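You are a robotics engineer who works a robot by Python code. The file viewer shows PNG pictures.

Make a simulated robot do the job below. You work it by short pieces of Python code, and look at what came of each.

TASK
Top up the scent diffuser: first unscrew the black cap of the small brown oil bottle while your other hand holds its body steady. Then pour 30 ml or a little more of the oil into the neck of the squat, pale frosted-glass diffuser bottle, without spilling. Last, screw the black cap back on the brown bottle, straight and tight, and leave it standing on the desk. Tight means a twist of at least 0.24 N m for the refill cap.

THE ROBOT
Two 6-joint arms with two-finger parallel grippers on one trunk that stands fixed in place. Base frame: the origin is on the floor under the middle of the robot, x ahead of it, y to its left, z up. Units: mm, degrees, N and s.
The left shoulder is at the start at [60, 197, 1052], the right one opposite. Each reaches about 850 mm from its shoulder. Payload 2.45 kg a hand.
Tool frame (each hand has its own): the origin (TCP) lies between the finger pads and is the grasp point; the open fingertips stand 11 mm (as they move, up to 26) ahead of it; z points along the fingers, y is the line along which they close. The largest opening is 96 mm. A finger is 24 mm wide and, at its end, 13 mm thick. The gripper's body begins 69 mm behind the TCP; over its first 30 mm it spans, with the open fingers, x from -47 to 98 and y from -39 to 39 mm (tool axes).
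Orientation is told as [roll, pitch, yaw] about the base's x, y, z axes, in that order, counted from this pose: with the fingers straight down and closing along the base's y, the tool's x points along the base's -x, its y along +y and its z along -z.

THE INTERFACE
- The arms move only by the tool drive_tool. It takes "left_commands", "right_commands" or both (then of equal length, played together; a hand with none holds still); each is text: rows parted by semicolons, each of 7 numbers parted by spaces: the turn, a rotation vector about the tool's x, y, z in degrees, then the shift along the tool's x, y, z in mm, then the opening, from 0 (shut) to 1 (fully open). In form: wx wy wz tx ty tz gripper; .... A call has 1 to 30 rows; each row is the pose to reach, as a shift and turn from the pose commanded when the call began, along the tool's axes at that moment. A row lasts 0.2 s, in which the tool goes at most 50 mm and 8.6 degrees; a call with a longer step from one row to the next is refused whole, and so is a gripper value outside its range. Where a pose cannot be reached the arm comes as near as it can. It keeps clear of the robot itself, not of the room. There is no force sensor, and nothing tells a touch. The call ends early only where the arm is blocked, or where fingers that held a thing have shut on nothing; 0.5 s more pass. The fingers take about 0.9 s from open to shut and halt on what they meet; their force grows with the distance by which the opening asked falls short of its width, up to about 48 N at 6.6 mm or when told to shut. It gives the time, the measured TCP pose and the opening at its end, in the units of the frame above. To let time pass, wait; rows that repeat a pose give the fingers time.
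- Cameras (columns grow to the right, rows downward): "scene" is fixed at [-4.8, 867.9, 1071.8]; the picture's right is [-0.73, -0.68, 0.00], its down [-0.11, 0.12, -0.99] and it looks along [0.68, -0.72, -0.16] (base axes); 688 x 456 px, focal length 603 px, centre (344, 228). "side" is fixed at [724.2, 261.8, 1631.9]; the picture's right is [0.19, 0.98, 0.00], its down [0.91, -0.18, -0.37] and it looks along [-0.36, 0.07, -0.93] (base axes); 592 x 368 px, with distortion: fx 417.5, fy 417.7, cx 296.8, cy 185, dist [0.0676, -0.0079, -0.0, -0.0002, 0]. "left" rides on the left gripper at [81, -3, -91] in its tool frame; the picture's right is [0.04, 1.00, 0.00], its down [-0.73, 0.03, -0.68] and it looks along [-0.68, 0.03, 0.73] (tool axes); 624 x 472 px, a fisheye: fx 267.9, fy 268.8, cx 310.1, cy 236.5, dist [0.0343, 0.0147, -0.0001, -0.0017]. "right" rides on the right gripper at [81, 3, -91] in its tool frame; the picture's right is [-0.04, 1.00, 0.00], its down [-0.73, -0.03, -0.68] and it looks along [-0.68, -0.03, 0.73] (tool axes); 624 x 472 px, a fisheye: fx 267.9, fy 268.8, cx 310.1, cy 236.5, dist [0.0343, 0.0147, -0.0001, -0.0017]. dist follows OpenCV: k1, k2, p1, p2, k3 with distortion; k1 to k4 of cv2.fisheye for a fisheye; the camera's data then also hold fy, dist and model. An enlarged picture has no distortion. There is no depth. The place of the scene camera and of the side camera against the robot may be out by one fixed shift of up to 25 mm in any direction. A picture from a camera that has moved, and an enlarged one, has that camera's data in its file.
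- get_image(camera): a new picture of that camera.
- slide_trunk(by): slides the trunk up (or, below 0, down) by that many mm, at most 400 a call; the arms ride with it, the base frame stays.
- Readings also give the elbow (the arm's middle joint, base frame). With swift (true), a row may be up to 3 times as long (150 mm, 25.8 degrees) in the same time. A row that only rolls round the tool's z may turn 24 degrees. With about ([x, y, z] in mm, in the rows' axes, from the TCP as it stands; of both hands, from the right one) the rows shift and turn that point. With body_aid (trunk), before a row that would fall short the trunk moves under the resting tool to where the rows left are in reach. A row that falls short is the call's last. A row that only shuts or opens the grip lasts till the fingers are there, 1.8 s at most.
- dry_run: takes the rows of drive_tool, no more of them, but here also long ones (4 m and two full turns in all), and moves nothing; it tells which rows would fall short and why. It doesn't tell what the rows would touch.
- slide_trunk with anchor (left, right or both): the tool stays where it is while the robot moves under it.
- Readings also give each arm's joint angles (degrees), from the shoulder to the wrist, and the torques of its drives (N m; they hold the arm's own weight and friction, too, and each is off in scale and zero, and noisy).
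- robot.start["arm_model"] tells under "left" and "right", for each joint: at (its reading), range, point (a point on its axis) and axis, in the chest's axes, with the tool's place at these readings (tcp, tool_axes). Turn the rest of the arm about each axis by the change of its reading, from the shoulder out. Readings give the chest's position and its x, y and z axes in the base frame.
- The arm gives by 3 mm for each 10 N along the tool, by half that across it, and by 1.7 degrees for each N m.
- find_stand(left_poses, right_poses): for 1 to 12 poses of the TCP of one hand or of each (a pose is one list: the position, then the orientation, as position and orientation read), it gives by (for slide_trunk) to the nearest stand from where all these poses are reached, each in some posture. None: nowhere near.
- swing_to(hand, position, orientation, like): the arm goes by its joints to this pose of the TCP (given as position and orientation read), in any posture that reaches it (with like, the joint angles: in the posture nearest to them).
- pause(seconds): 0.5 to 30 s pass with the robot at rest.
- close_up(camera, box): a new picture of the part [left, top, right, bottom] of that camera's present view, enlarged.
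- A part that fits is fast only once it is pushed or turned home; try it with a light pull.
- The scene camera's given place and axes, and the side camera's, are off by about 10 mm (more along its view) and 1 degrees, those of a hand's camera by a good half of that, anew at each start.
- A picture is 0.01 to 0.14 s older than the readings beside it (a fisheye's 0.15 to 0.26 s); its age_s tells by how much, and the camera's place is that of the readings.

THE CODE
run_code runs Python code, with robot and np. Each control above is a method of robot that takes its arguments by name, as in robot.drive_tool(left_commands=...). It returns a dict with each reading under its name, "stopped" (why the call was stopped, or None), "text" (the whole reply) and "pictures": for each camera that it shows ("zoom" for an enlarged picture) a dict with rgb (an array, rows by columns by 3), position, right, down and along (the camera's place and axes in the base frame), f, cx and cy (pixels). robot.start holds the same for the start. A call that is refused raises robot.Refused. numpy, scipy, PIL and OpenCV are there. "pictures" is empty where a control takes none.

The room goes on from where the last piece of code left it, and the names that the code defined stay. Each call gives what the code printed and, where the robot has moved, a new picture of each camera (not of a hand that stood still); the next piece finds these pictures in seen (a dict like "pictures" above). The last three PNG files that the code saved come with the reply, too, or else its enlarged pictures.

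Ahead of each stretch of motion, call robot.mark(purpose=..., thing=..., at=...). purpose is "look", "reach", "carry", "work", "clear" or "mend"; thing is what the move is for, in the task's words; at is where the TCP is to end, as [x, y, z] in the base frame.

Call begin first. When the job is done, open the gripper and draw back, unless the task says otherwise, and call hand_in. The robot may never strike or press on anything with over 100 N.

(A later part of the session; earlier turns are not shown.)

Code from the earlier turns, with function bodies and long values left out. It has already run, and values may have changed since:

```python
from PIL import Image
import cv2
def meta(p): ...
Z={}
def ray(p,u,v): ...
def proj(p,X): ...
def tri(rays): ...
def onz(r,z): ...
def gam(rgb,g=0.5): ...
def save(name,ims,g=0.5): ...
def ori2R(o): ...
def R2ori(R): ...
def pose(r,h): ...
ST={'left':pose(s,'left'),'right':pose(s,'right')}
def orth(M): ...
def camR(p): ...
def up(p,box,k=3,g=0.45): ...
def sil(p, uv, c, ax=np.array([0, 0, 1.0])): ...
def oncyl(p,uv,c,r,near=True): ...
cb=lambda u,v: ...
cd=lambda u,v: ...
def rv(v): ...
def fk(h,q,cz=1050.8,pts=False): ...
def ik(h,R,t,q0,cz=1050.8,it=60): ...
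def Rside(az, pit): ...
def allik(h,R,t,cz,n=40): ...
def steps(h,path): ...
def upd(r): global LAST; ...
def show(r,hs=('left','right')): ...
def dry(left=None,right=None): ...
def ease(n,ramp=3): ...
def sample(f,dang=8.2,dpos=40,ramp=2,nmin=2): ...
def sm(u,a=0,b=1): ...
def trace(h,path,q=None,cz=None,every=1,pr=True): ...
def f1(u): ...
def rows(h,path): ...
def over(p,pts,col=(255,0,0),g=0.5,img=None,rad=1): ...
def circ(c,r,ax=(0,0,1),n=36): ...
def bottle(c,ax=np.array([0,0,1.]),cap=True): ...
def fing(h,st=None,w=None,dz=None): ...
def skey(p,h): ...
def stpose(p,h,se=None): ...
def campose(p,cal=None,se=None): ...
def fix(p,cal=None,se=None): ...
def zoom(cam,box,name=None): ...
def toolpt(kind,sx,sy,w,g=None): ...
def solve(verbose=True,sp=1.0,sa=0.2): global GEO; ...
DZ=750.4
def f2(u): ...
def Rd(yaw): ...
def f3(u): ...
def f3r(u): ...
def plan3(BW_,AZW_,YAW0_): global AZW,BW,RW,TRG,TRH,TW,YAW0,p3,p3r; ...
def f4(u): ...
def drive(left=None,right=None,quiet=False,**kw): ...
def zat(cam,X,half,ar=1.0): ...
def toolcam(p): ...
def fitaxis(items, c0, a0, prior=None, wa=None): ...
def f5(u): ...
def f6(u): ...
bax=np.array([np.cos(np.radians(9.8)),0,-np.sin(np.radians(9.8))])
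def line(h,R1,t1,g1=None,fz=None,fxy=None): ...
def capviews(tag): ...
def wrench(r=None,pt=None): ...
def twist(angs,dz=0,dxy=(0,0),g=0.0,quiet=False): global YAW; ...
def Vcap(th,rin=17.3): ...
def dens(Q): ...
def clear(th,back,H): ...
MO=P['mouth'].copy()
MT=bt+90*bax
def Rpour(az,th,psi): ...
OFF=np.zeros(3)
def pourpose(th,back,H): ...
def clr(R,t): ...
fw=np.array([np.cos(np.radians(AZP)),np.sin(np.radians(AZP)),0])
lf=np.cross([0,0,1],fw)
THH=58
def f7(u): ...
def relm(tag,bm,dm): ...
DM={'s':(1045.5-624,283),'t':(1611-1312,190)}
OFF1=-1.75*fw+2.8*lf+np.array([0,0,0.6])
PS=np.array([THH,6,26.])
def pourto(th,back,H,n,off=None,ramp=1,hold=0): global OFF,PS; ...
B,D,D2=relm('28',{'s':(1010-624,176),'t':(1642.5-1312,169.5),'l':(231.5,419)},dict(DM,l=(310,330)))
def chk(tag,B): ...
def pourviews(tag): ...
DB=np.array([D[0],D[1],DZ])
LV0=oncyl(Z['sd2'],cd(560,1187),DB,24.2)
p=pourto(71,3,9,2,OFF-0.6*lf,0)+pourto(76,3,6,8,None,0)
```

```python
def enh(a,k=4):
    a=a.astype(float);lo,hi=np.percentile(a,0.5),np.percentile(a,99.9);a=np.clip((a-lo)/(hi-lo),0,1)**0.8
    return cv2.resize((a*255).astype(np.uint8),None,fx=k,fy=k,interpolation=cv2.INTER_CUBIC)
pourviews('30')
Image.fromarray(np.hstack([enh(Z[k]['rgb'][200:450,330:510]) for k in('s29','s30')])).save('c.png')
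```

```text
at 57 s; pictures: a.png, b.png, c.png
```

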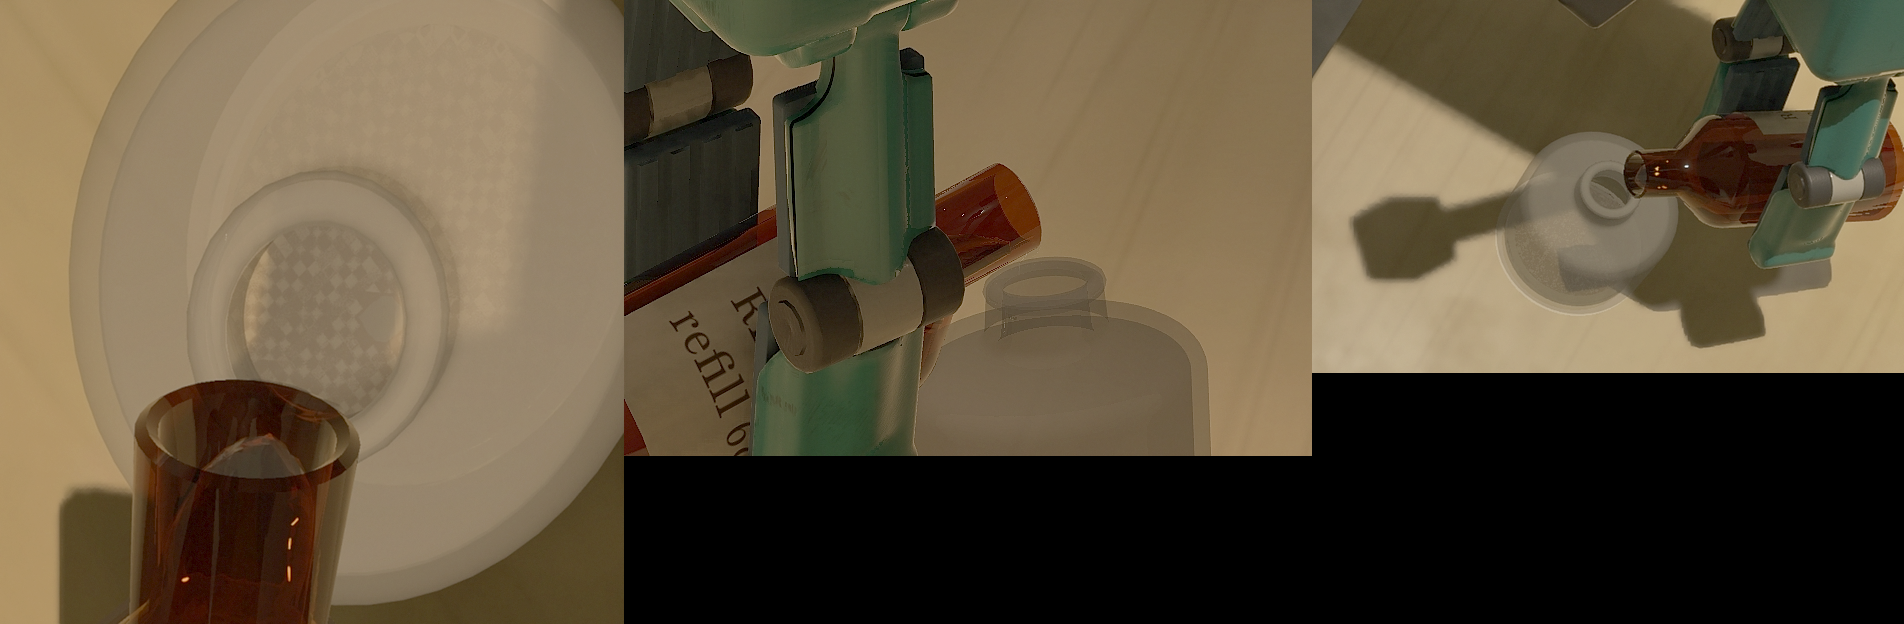

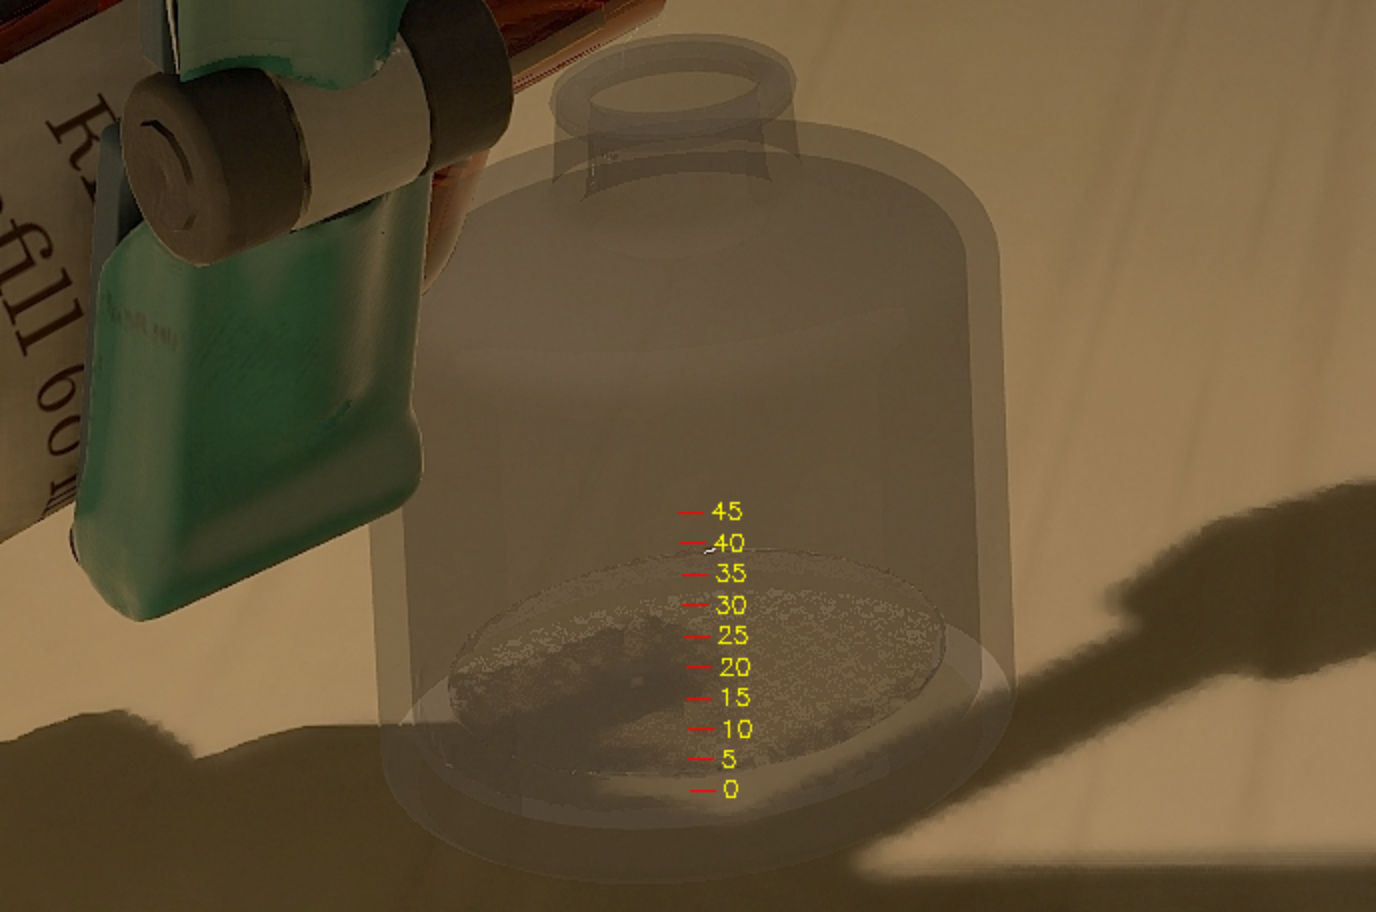

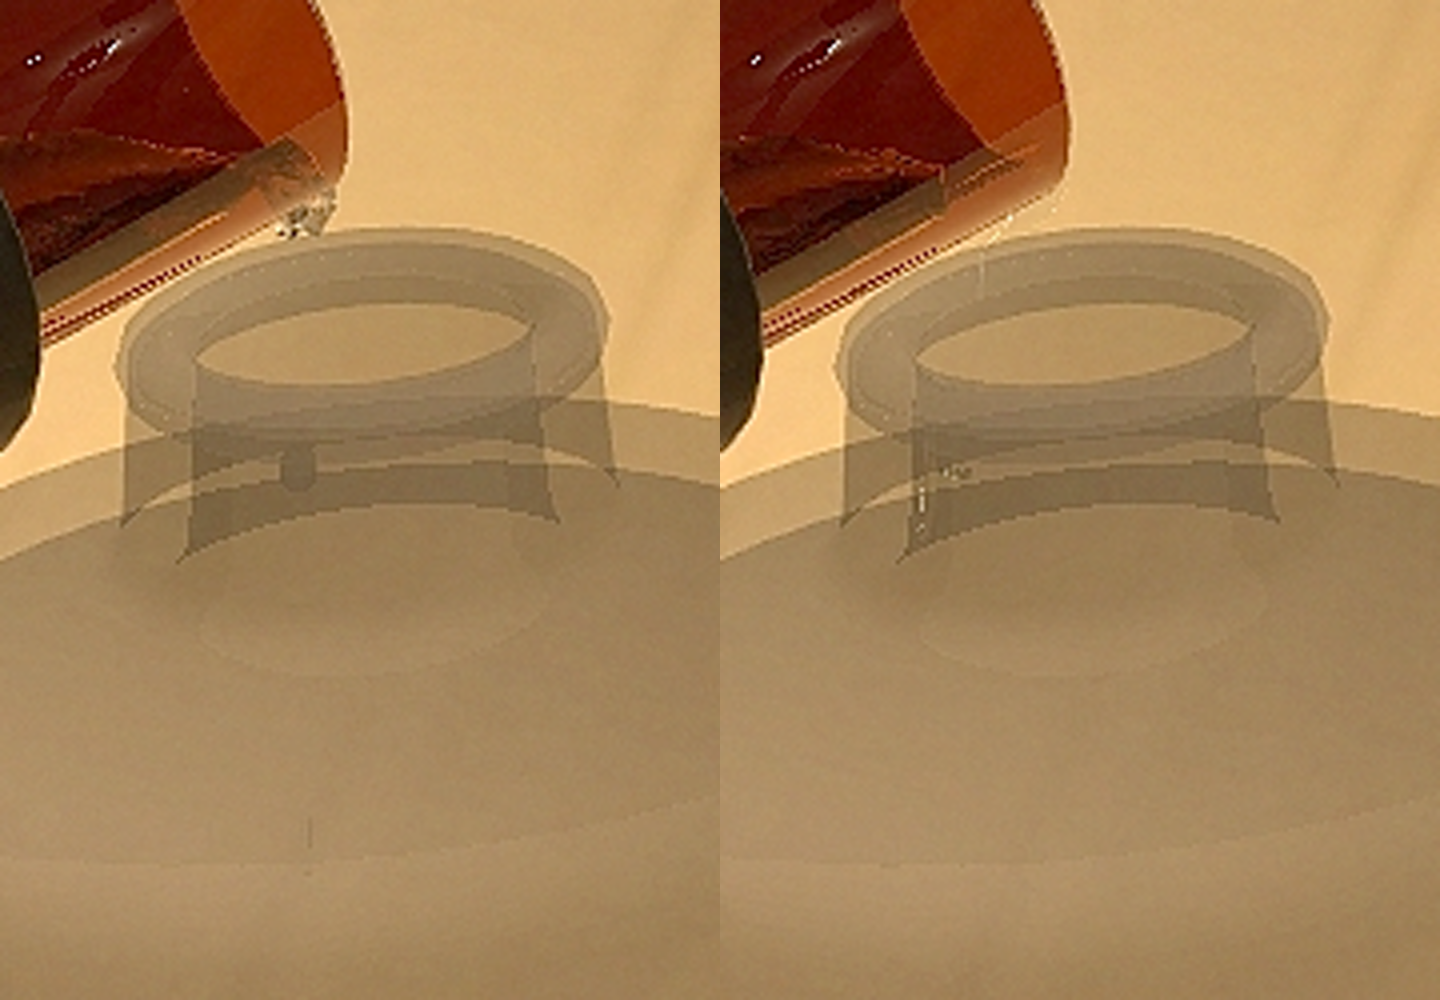

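```python
p=pourto(77,1.9,5.2,2,None,0)+pourto(83,1.9,3.8,14,None,0)
r=drive(left=p);pourviews('31')
Image.fromarray(np.hstack([enh(Z[k]['rgb'][200:450,330:510]) for k in('s31',)])).save('c.png')
```

```text
t 60.9 stopped None chest [0.8, 0.1, 1050.8]
left [489.8, 591.9, 827.1] [-19.0, -2.4, 88.3] w 37.0 | cmd [491.43 592.28 828.69] [-18.87  -2.27  88.18] 
   q [45.9, 41.3, 0.0, 77.8, -1.0, 32.3, 39.3] tau [-4.93, -19.09, 0.09, -6.79, 0.17, -0.38, 0.04]
right [470.1, 51.8, 1022.7] [0.0, -0.1, -149.1] w 20.8 | cmd [ 470.02   51.09 1022.2 ] [   0.    0. -149.] 
   q [-36.3, 42.0, 0.0, 81.6, -17.2, 69.5, -166.8] tau [-5.43, -14.5, -0.74, -7.24, -0.04, -0.21, -0.01]
at 63 s; pictures: scene, left, side, a.png, b.png, c.png
```

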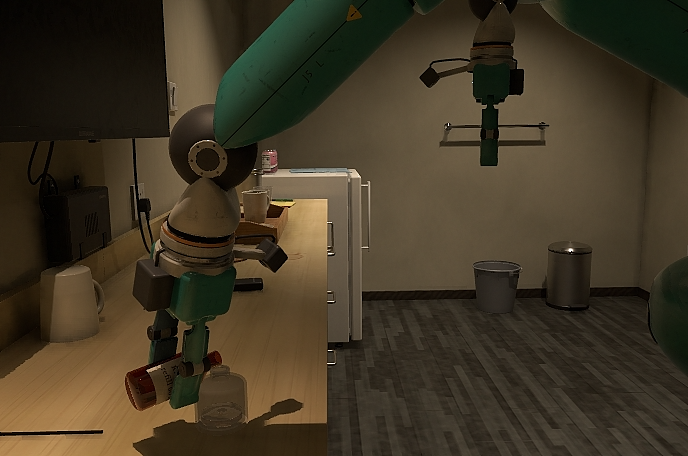

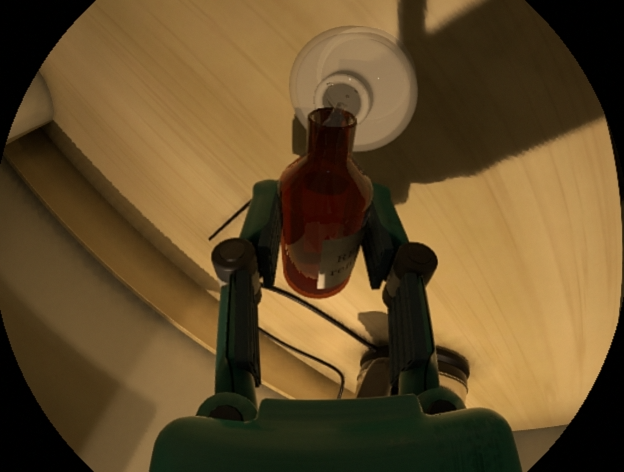

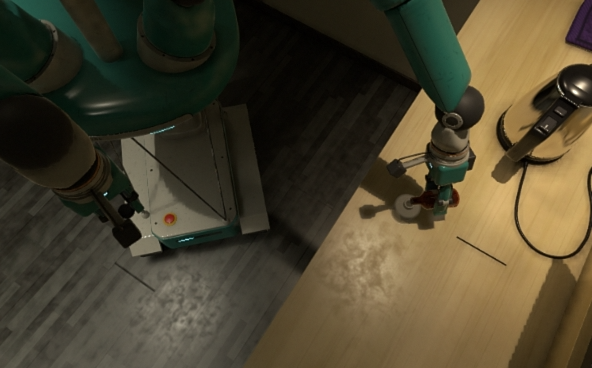

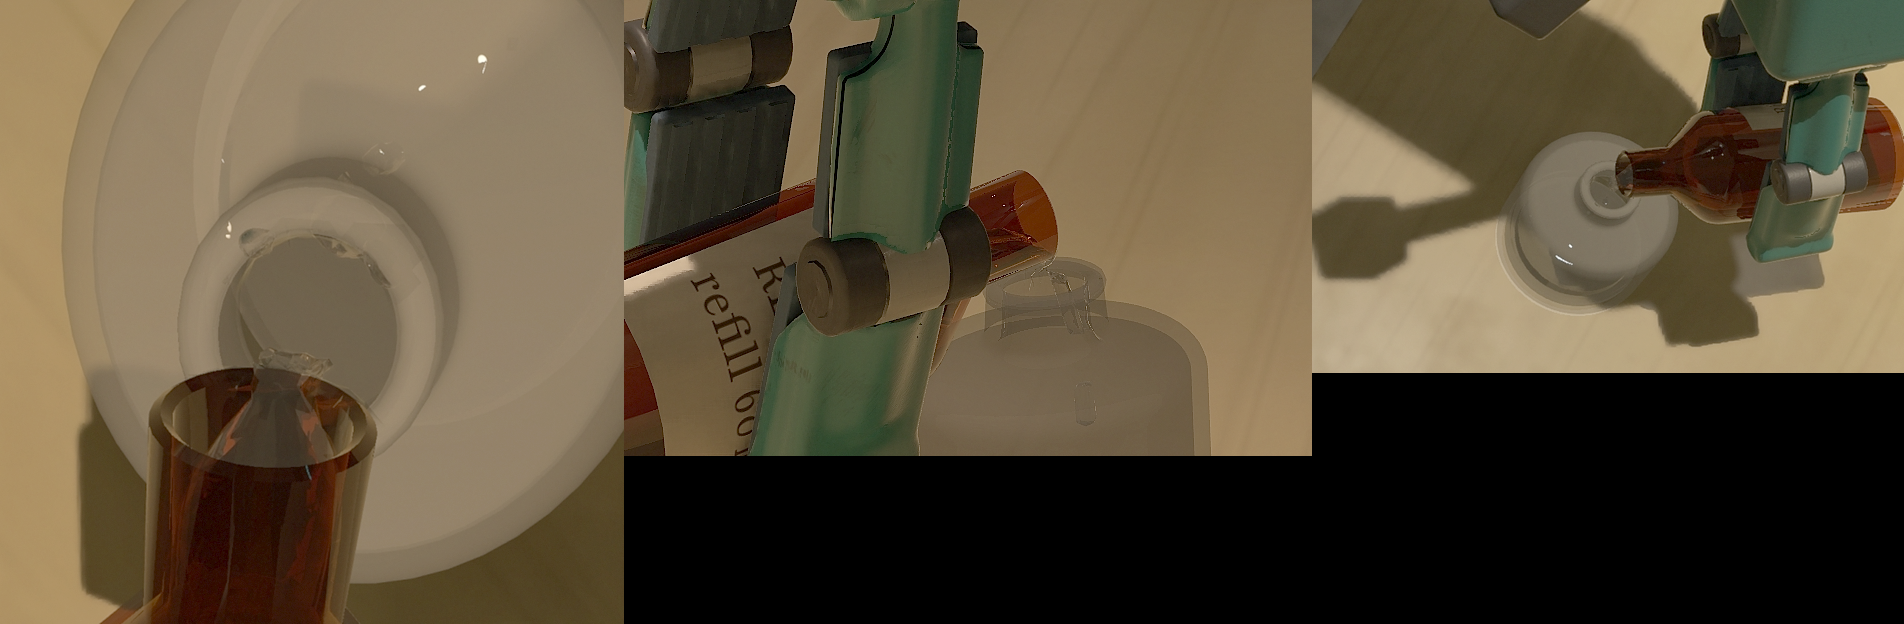

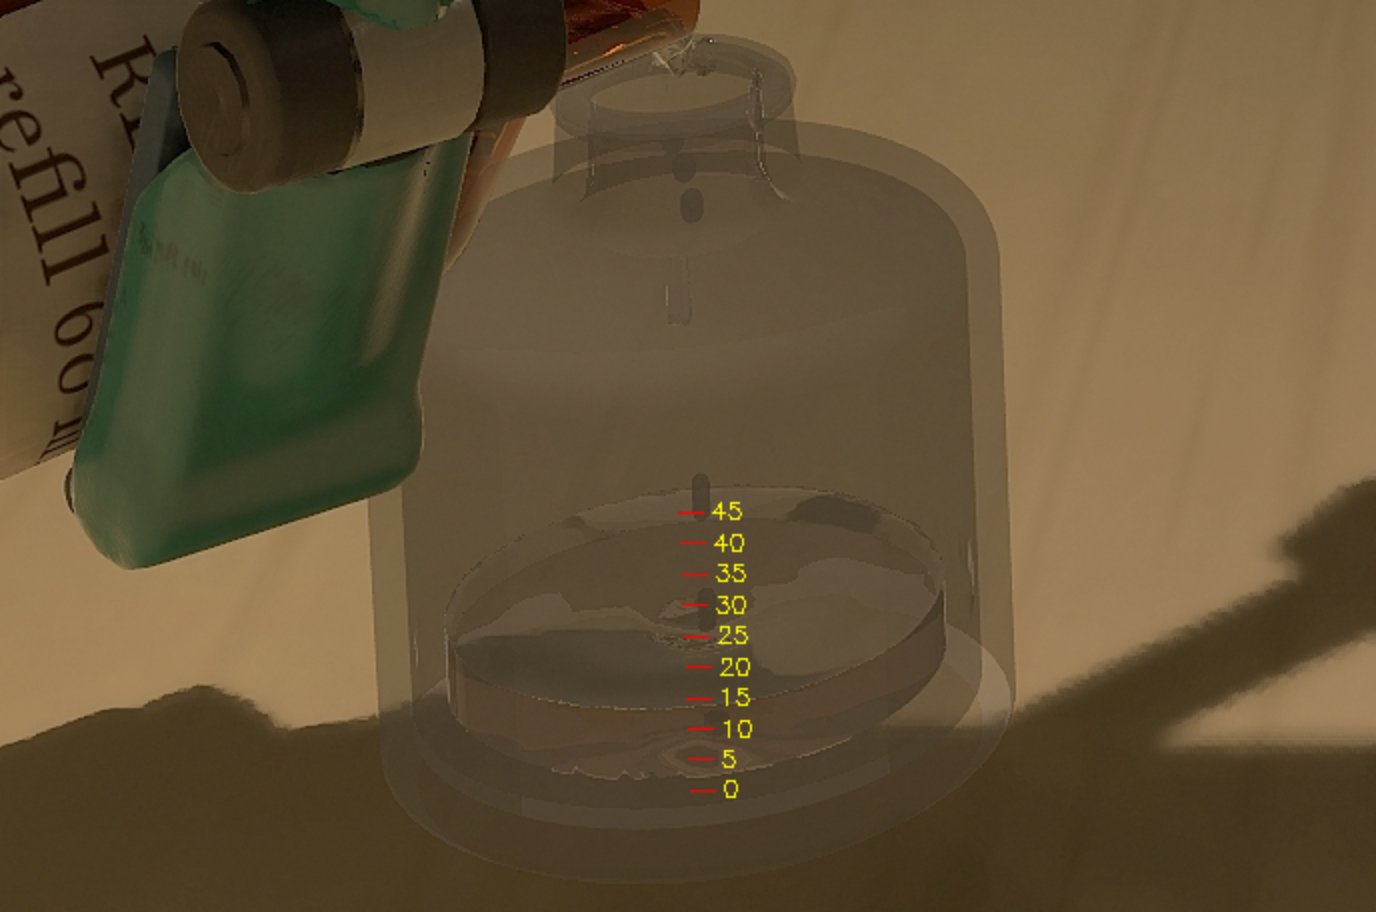

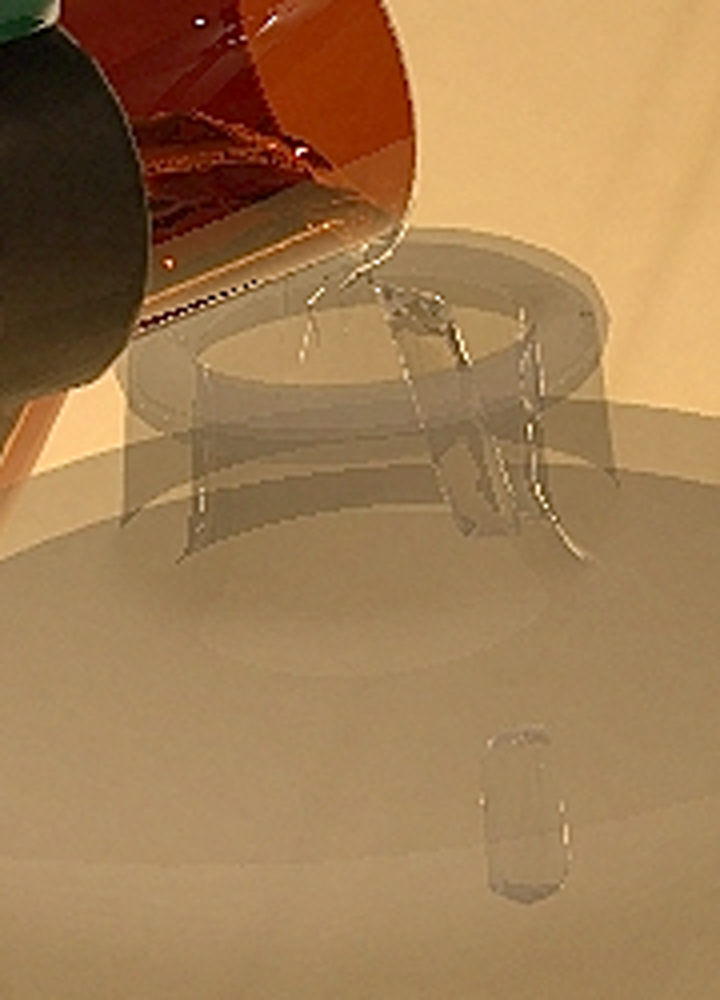

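```python
pourviews('32')
Z['s33']=zoom('scene',[115,340,229,416]);Z['s34']=zoom('scene',[160,380,274,456])
Image.fromarray(enh(Z['sl32']['rgb'][:,160:530],3)).save('b.png')
Image.fromarray(cv2.resize(gam(Z['s33']['rgb'],.45),None,fx=2,fy=2,interpolation=cv2.INTER_CUBIC)).save('c.png')
print(robot.get_image(camera='scene').get('t'))
```

```text
None
at 71 s; pictures: a.png, b.png, c.png
```

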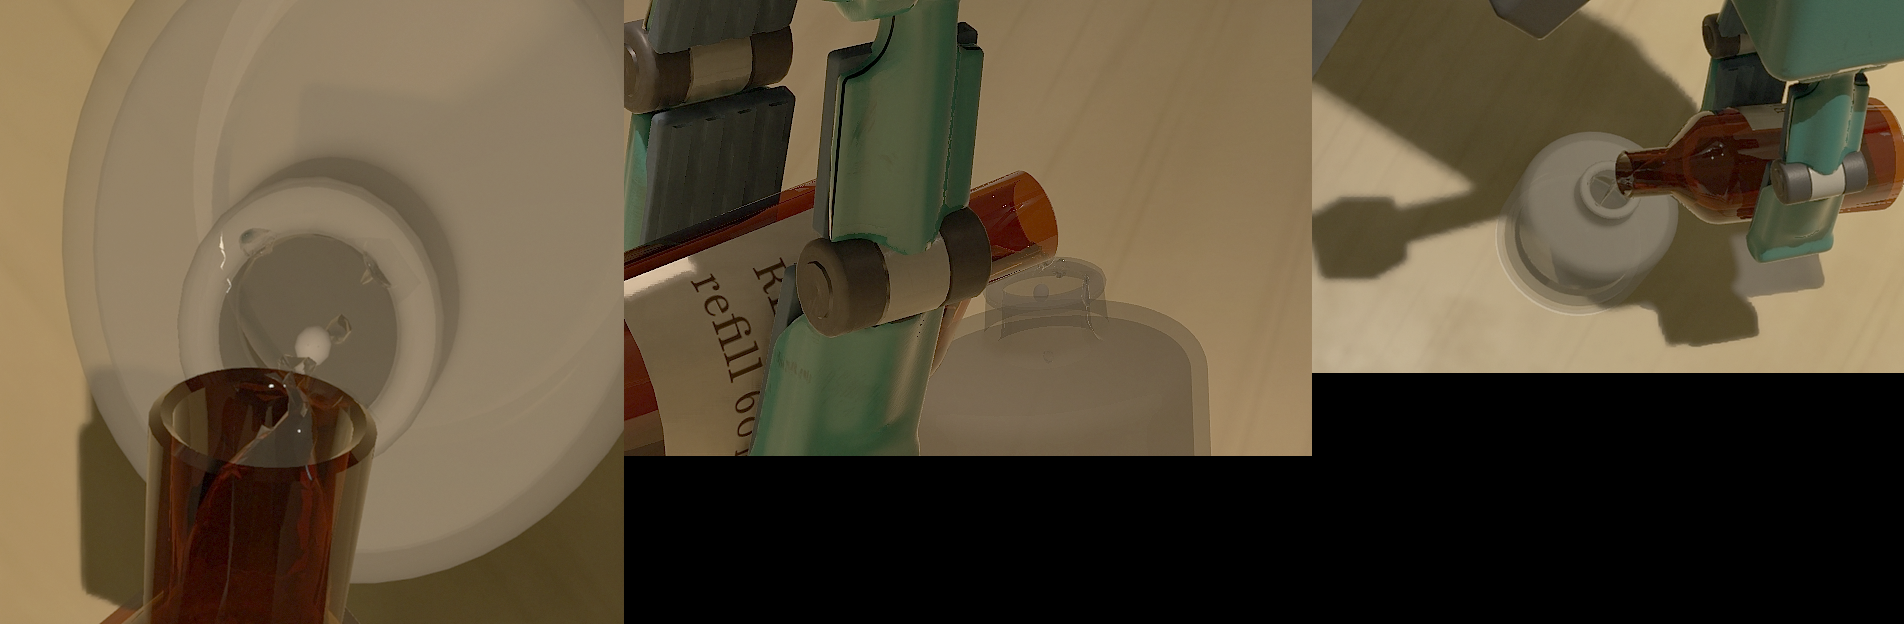

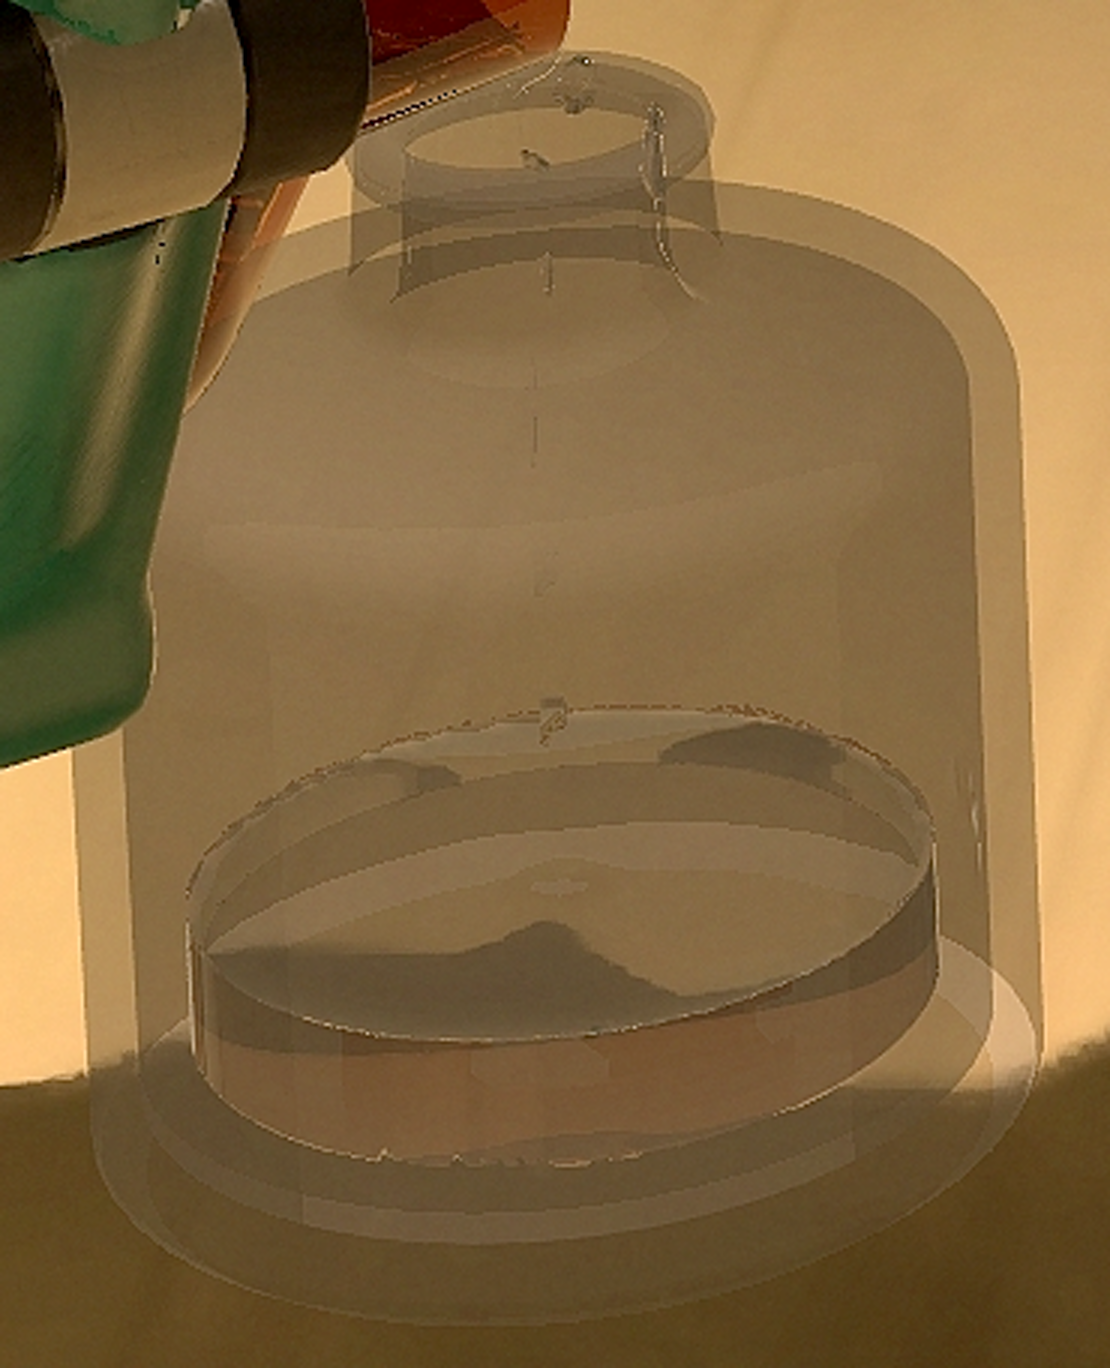

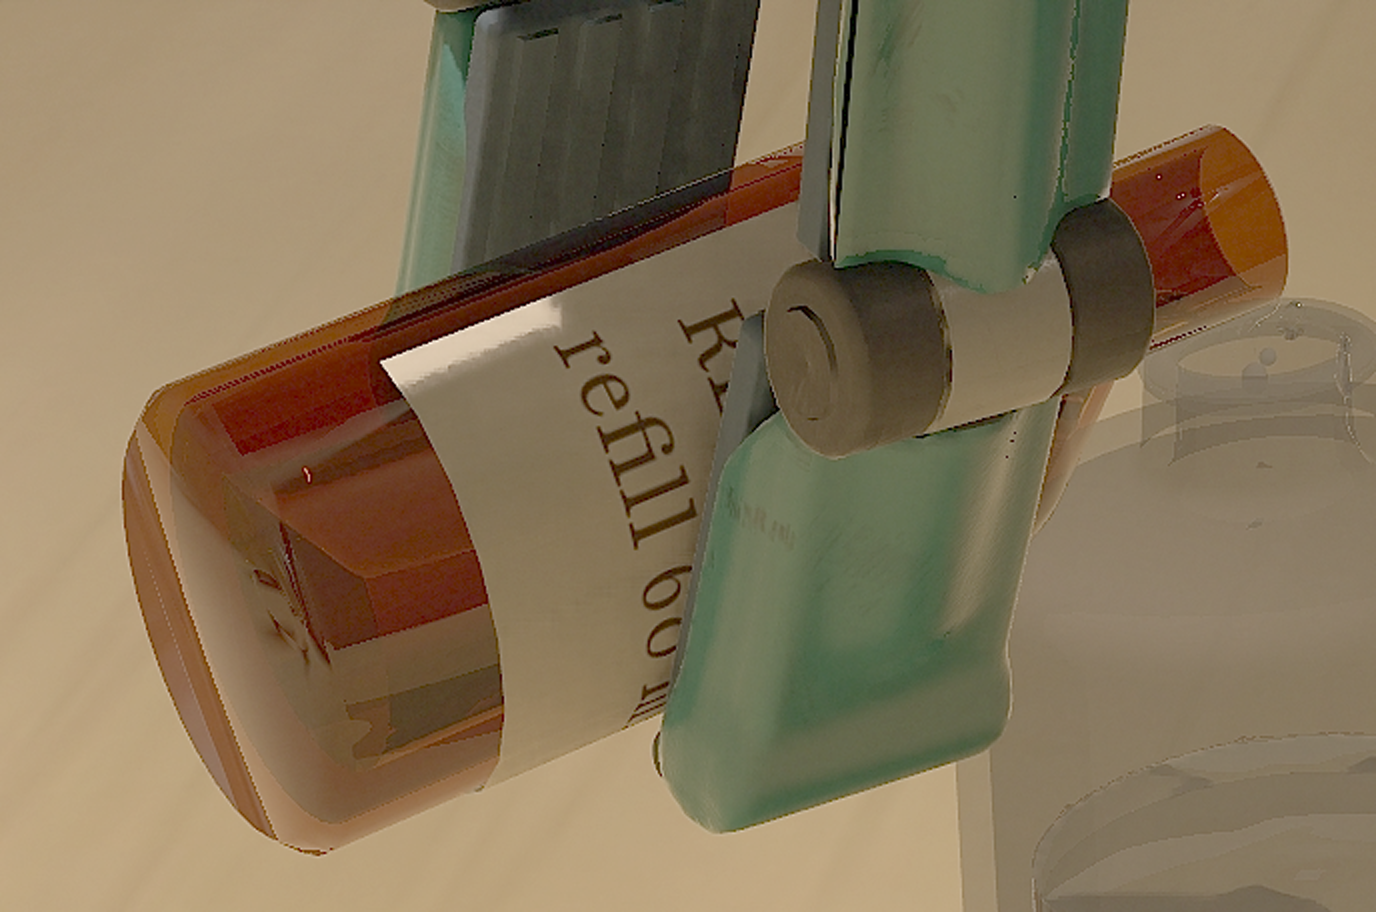

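```python
print('diff r,h',sil(Z['sl32'],cd(187,910),DB),sil(Z['sl32'],cd(935,835),DB),'base',sil(Z['sl32'],cd(193,1040),DB),sil(Z['sl32'],cd(940,965),DB))
print('front',oncyl(Z['sl32'],cd(555,1038),DB,21),'back',oncyl(Z['sl32'],cd(560,708),DB,21,False),'basefront',oncyl(Z['sl32'],cd(560,1163),DB,21))
B,D_,D2=relm('32',{'s':(1033-624,213),'t':(1624.5-1312,173),'l':(262,423)},dict(DM,l=(310,328)))
R,t=ST['left'];a_=R@bax;n=-(np.array([0,0,1])-a_[2]*a_);n/=np.linalg.norm(n);print('lip',np.stack([fw,lf,[0,0,1]])@(B+8.2*n-D))
Z['s35']=zoom('scene',[115,340,229,416]);Z['sl35']=zoom('scene',[183,362,259,438])
def overk(p,sets,k=2,g=.45):
    im=cv2.resize(gam(p['rgb'],g),None,fx=k,fy=k,interpolation=cv2.INTER_CUBIC)
    for pts,col in sets:
        for u,v in proj(fix(p),pts): cv2.circle(im,(int(round((u+.5)*k-.5)),int(round((v+.5)*k-.5))),1,col,-1)
    return im
def waterline(B,a_,z,rin=17.3,h0=3.3):
    n=-(np.array([0,0,1])-a_[2]*a_);n/=np.linalg.norm(n);l=np.cross(a_,n);o=[]
    for h in np.arange(h0,90,1.5):
        r_=np.interp(h,[3.3,59.3,62.3,73.6,90],[rin,rin,rin-1,6.6,6.6]);c=B+(h-90)*a_;x=(z-c[2])/n[2]
        if abs(x)<r_:
            y=np.sqrt(r_*r_-x*x);o+=[c+x*n+k*y*l for k in(np.linspace(-1,1,15) if h==h0 else(-1,1))]
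    return np.array(o)
zl=(B+6.6*n)[2]
Image.fromarray(overk(Z['s35'],[(circ(B-88.5*a_,18.85,a_,72),(255,0,0)),(circ(B-86.7*a_,17.3,a_,72),(0,255,0)),(circ(B,8.2,a_),(255,0,0)),(waterline(B,a_,zl),(0,255,255))])).save('c.png')
Image.fromarray(enh(Z['sl35']['rgb'][:,160:530],3)).save('b.png')
```

```text
diff r,h (np.float64(-20.95), np.float64(15.52)) (np.float64(21.06), np.float64(15.44)) base (np.float64(-20.96), np.float64(7.64)) (np.float64(21.08), np.float64(7.45))
front 15.4 back 15.5 basefront 7.99
B [488.07 540.57 823.48] [0.3, 0.3] D [488.77 538.69 810.29] [0.1, 0.1] D2 [488.54 538.5  810.12] [0.3, 0.4, 0.6]
rel fw,lf,up [-1.81 -0.86 13.19] [-2.02 -0.65 13.36]
planned [-2.9   0.   11.94] reading [489.47 543.28 821.51] tilt 83.13499426770224
lip [-0.83 -0.86  5.04]
at 71 s; pictures: c.png, b.png
```

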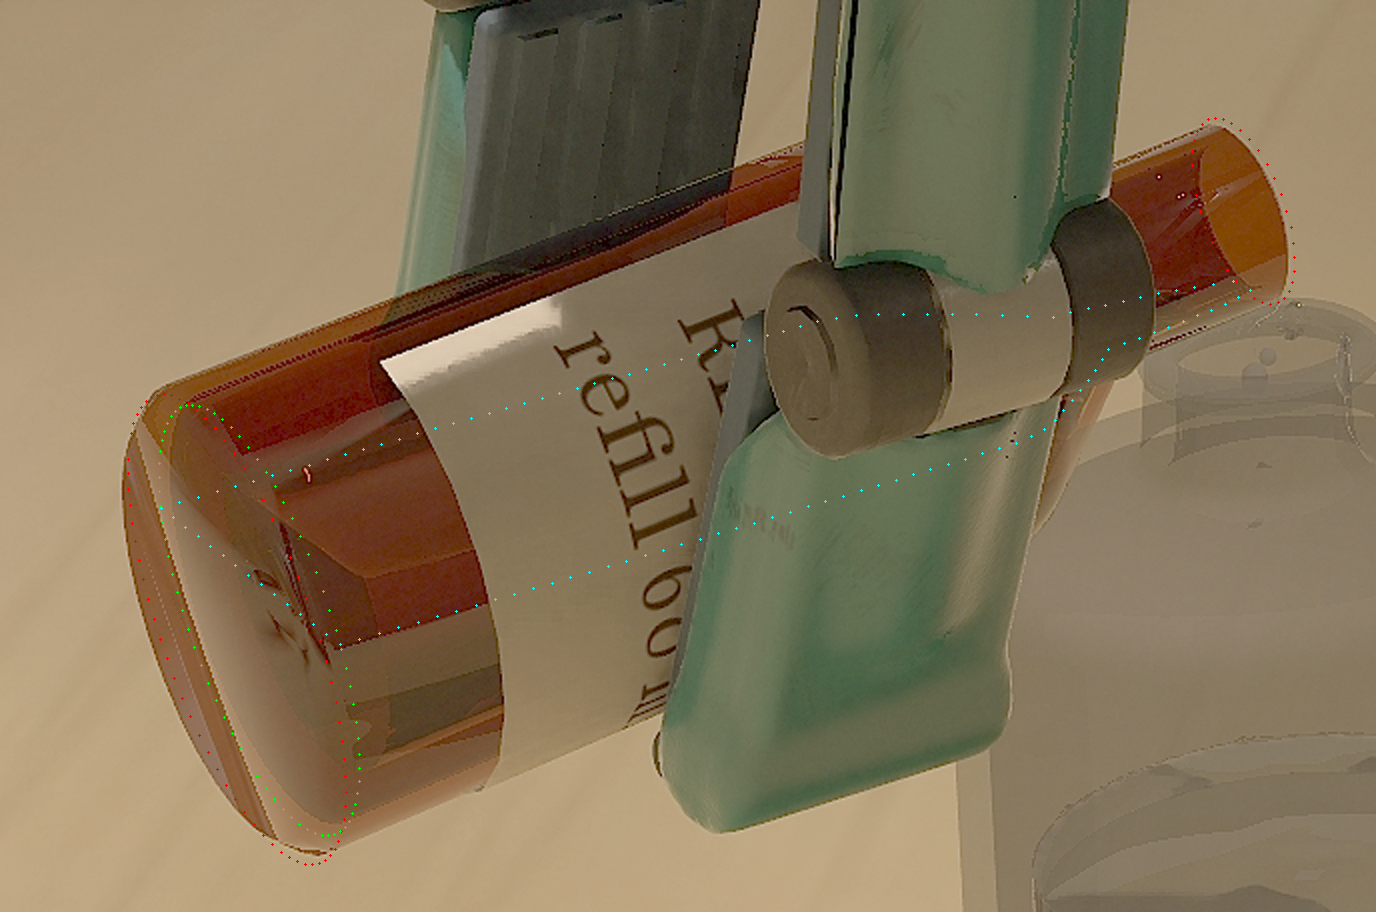

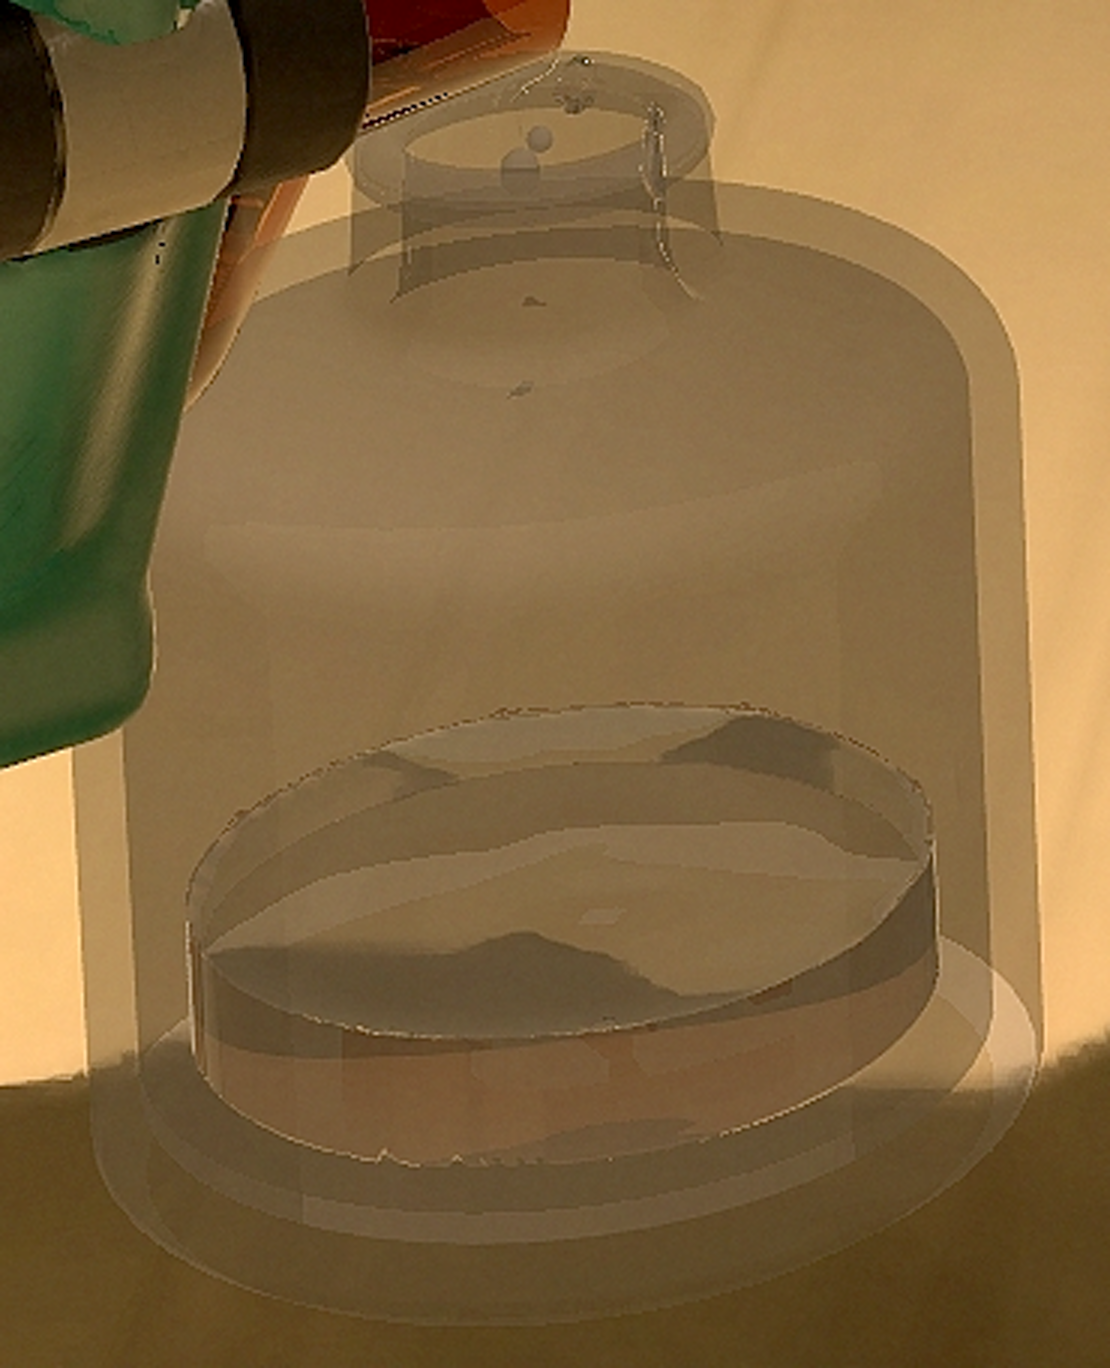

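```python
from scipy.optimize import brentq
def Vlev(B,a_,z,rin=17.3):
    n=-(np.array([0,0,1])-a_[2]*a_);n/=np.linalg.norm(n)
    h=np.arange(3.35,90,0.1);r=np.interp(h,[3.3,59.3,62.3,73.6,90],[rin,rin,rin-1,6.6,6.6])
    x=(z-(B[2]+(h-90)*a_[2]))/n[2];c=np.clip(x/r,-1,1)
    return (r*r*(np.arccos(c)-c*np.sqrt(1-c*c))).sum()*0.1/1000
def lev(B,a_,V): return brentq(lambda z:Vlev(B,a_,z)-V,B[2]-100,B[2]+20)
ims=[]
for k,Bk in[('s27',np.array([486.58,547.44,843.8])),('s28',np.array([489.99,543.9,830.47]))]:
    ak=Z[k]['st']['left'][0]@bax
    ims.append(overk(Z[k],[(waterline(Bk,ak,lev(Bk,ak,50.7)),(0,255,255))]))
Image.fromarray(np.hstack([ims[0][:,100:1000],ims[1][:,300:1000]])).save('a.png')
ims=[]
for k in['l28','l30']:
    R,t=Z[k]['st']['left'];Bk=t+R@MT;ak=R@bax;n=-(np.array([0,0,1])-ak[2]*ak);n/=np.linalg.norm(n)
    ims.append(overk(Z[k],[(waterline(Bk,ak,lev(Bk,ak,50.7)),(0,255,255)),(waterline(Bk,ak,(Bk+6.6*n)[2]),(0,255,0)),(circ(Bk,8.2,ak),(255,0,0))],g=.4)[640:,160:800])
Image.fromarray(np.hstack(ims)).save('b.png')
```

```text
at 71 s; pictures: a.png, b.png
```

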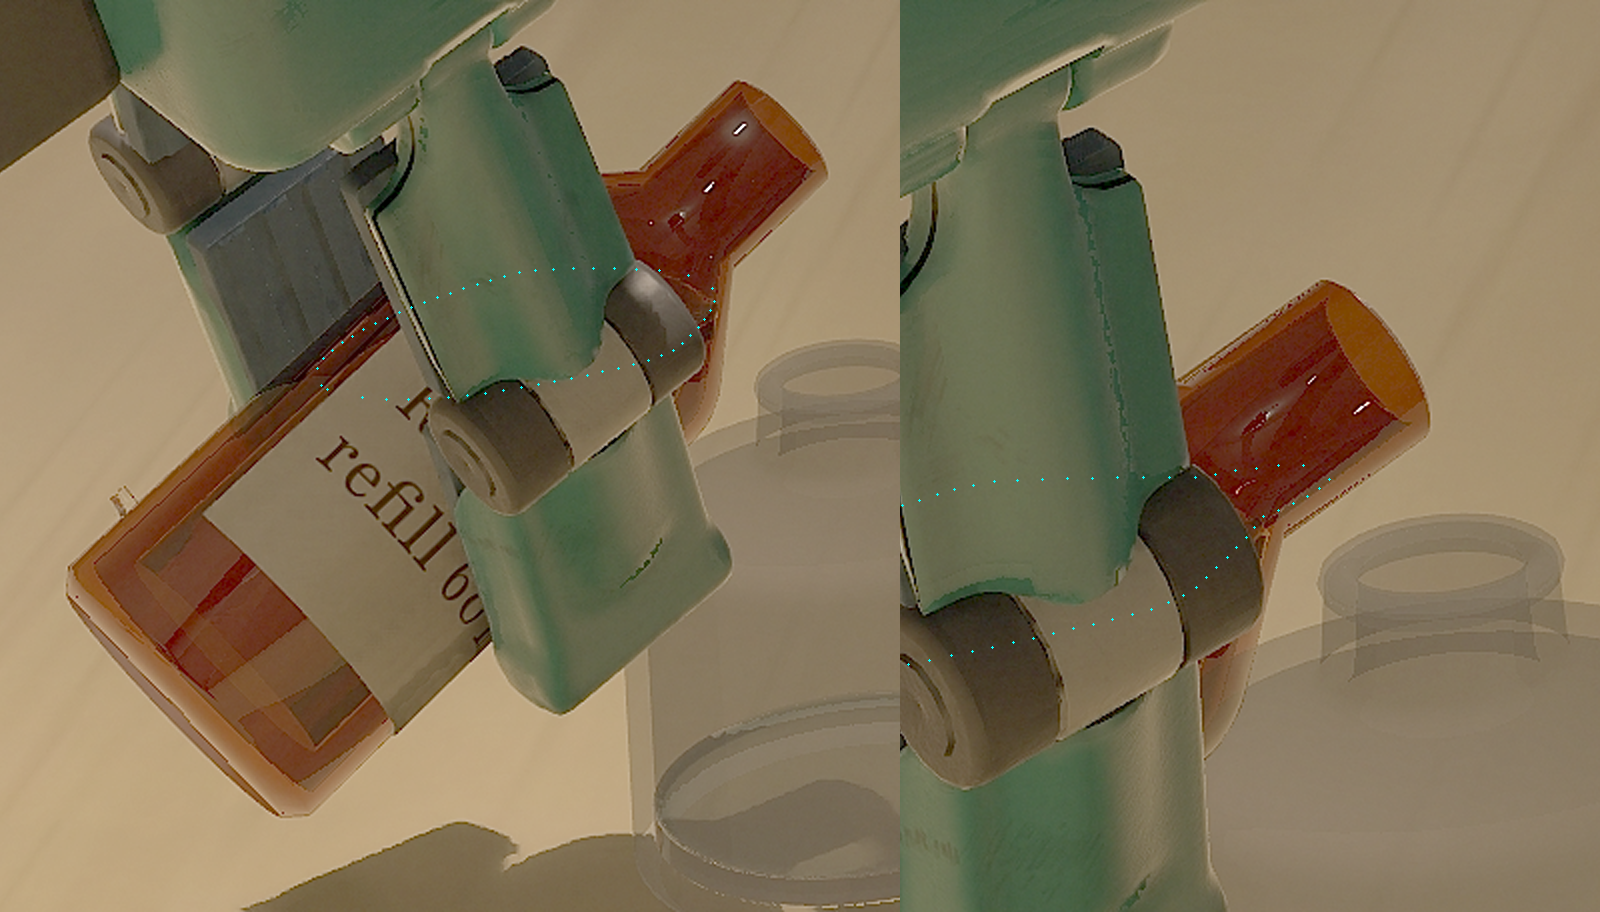

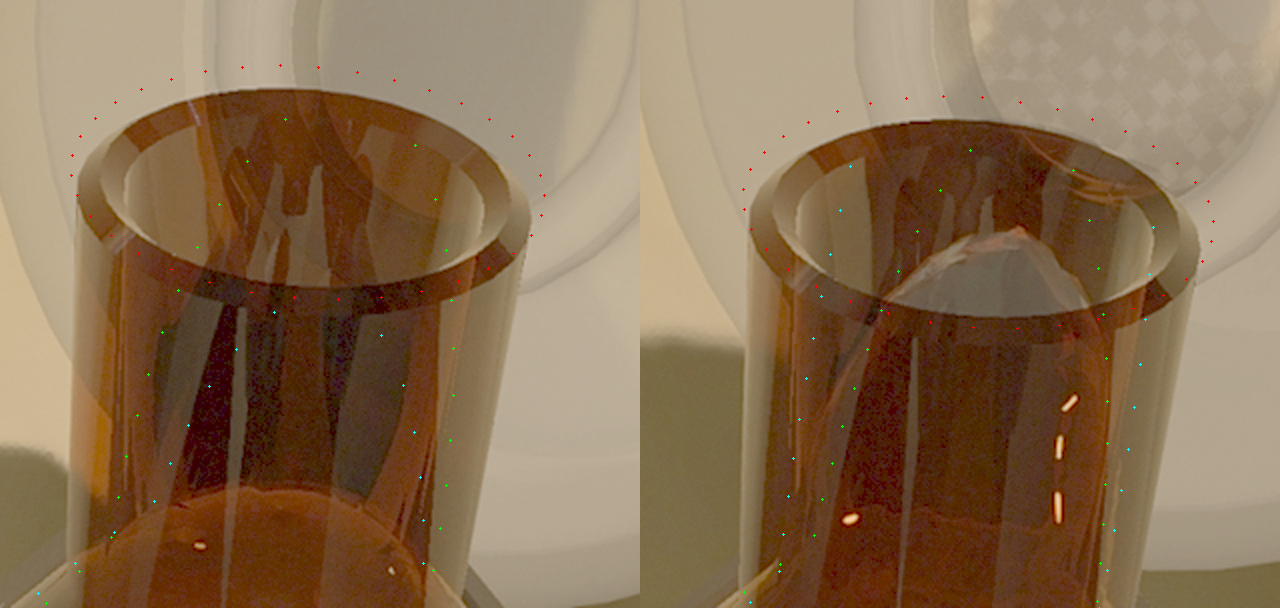

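```python
B32=B.copy();a32=a_.copy()
Z['s36']=zoom('scene',[115,340,229,416]);Z['t36']=zoom('side',[400,170,462,232]);Z['l36']=zoom('left',[265,100,395,300])
def crop_over(p,box,sets,k=4,g=.5):
    im=overk(p,sets,k,g);return im[box[1]*k:box[3]*k,box[0]*k:box[2]*k]
bx=[50,160,290,440]
Image.fromarray(np.hstack([crop_over(Z['s36'],bx,[],3),crop_over(Z['s36'],bx,[(circ(B32-83.5*a32,14.3,a32,72),(0,255,0)),(waterline(B32,a32,zl,14.3,6.5),(0,255,255)),(waterline(B32,a32,zl+3.7,14.3,6.5),(255,255,0))],3)])).save('a.png')
Image.fromarray(np.vstack([crop_over(Z['t36'],[150,100,470,260],[],4,.45),crop_over(Z['t36'],[150,100,470,260],[(waterline(B32,a32,zl,14.3,6.5),(0,255,255)),(waterline(B32,a32,zl+3.7,14.3,6.5),(255,255,0))],4,.45)])).save('b.png')
Image.fromarray(overk(Z['l36'],[],2,.35)).save('c.png')
```

```text
at 71 s; pictures: a.png, b.png, c.png
```

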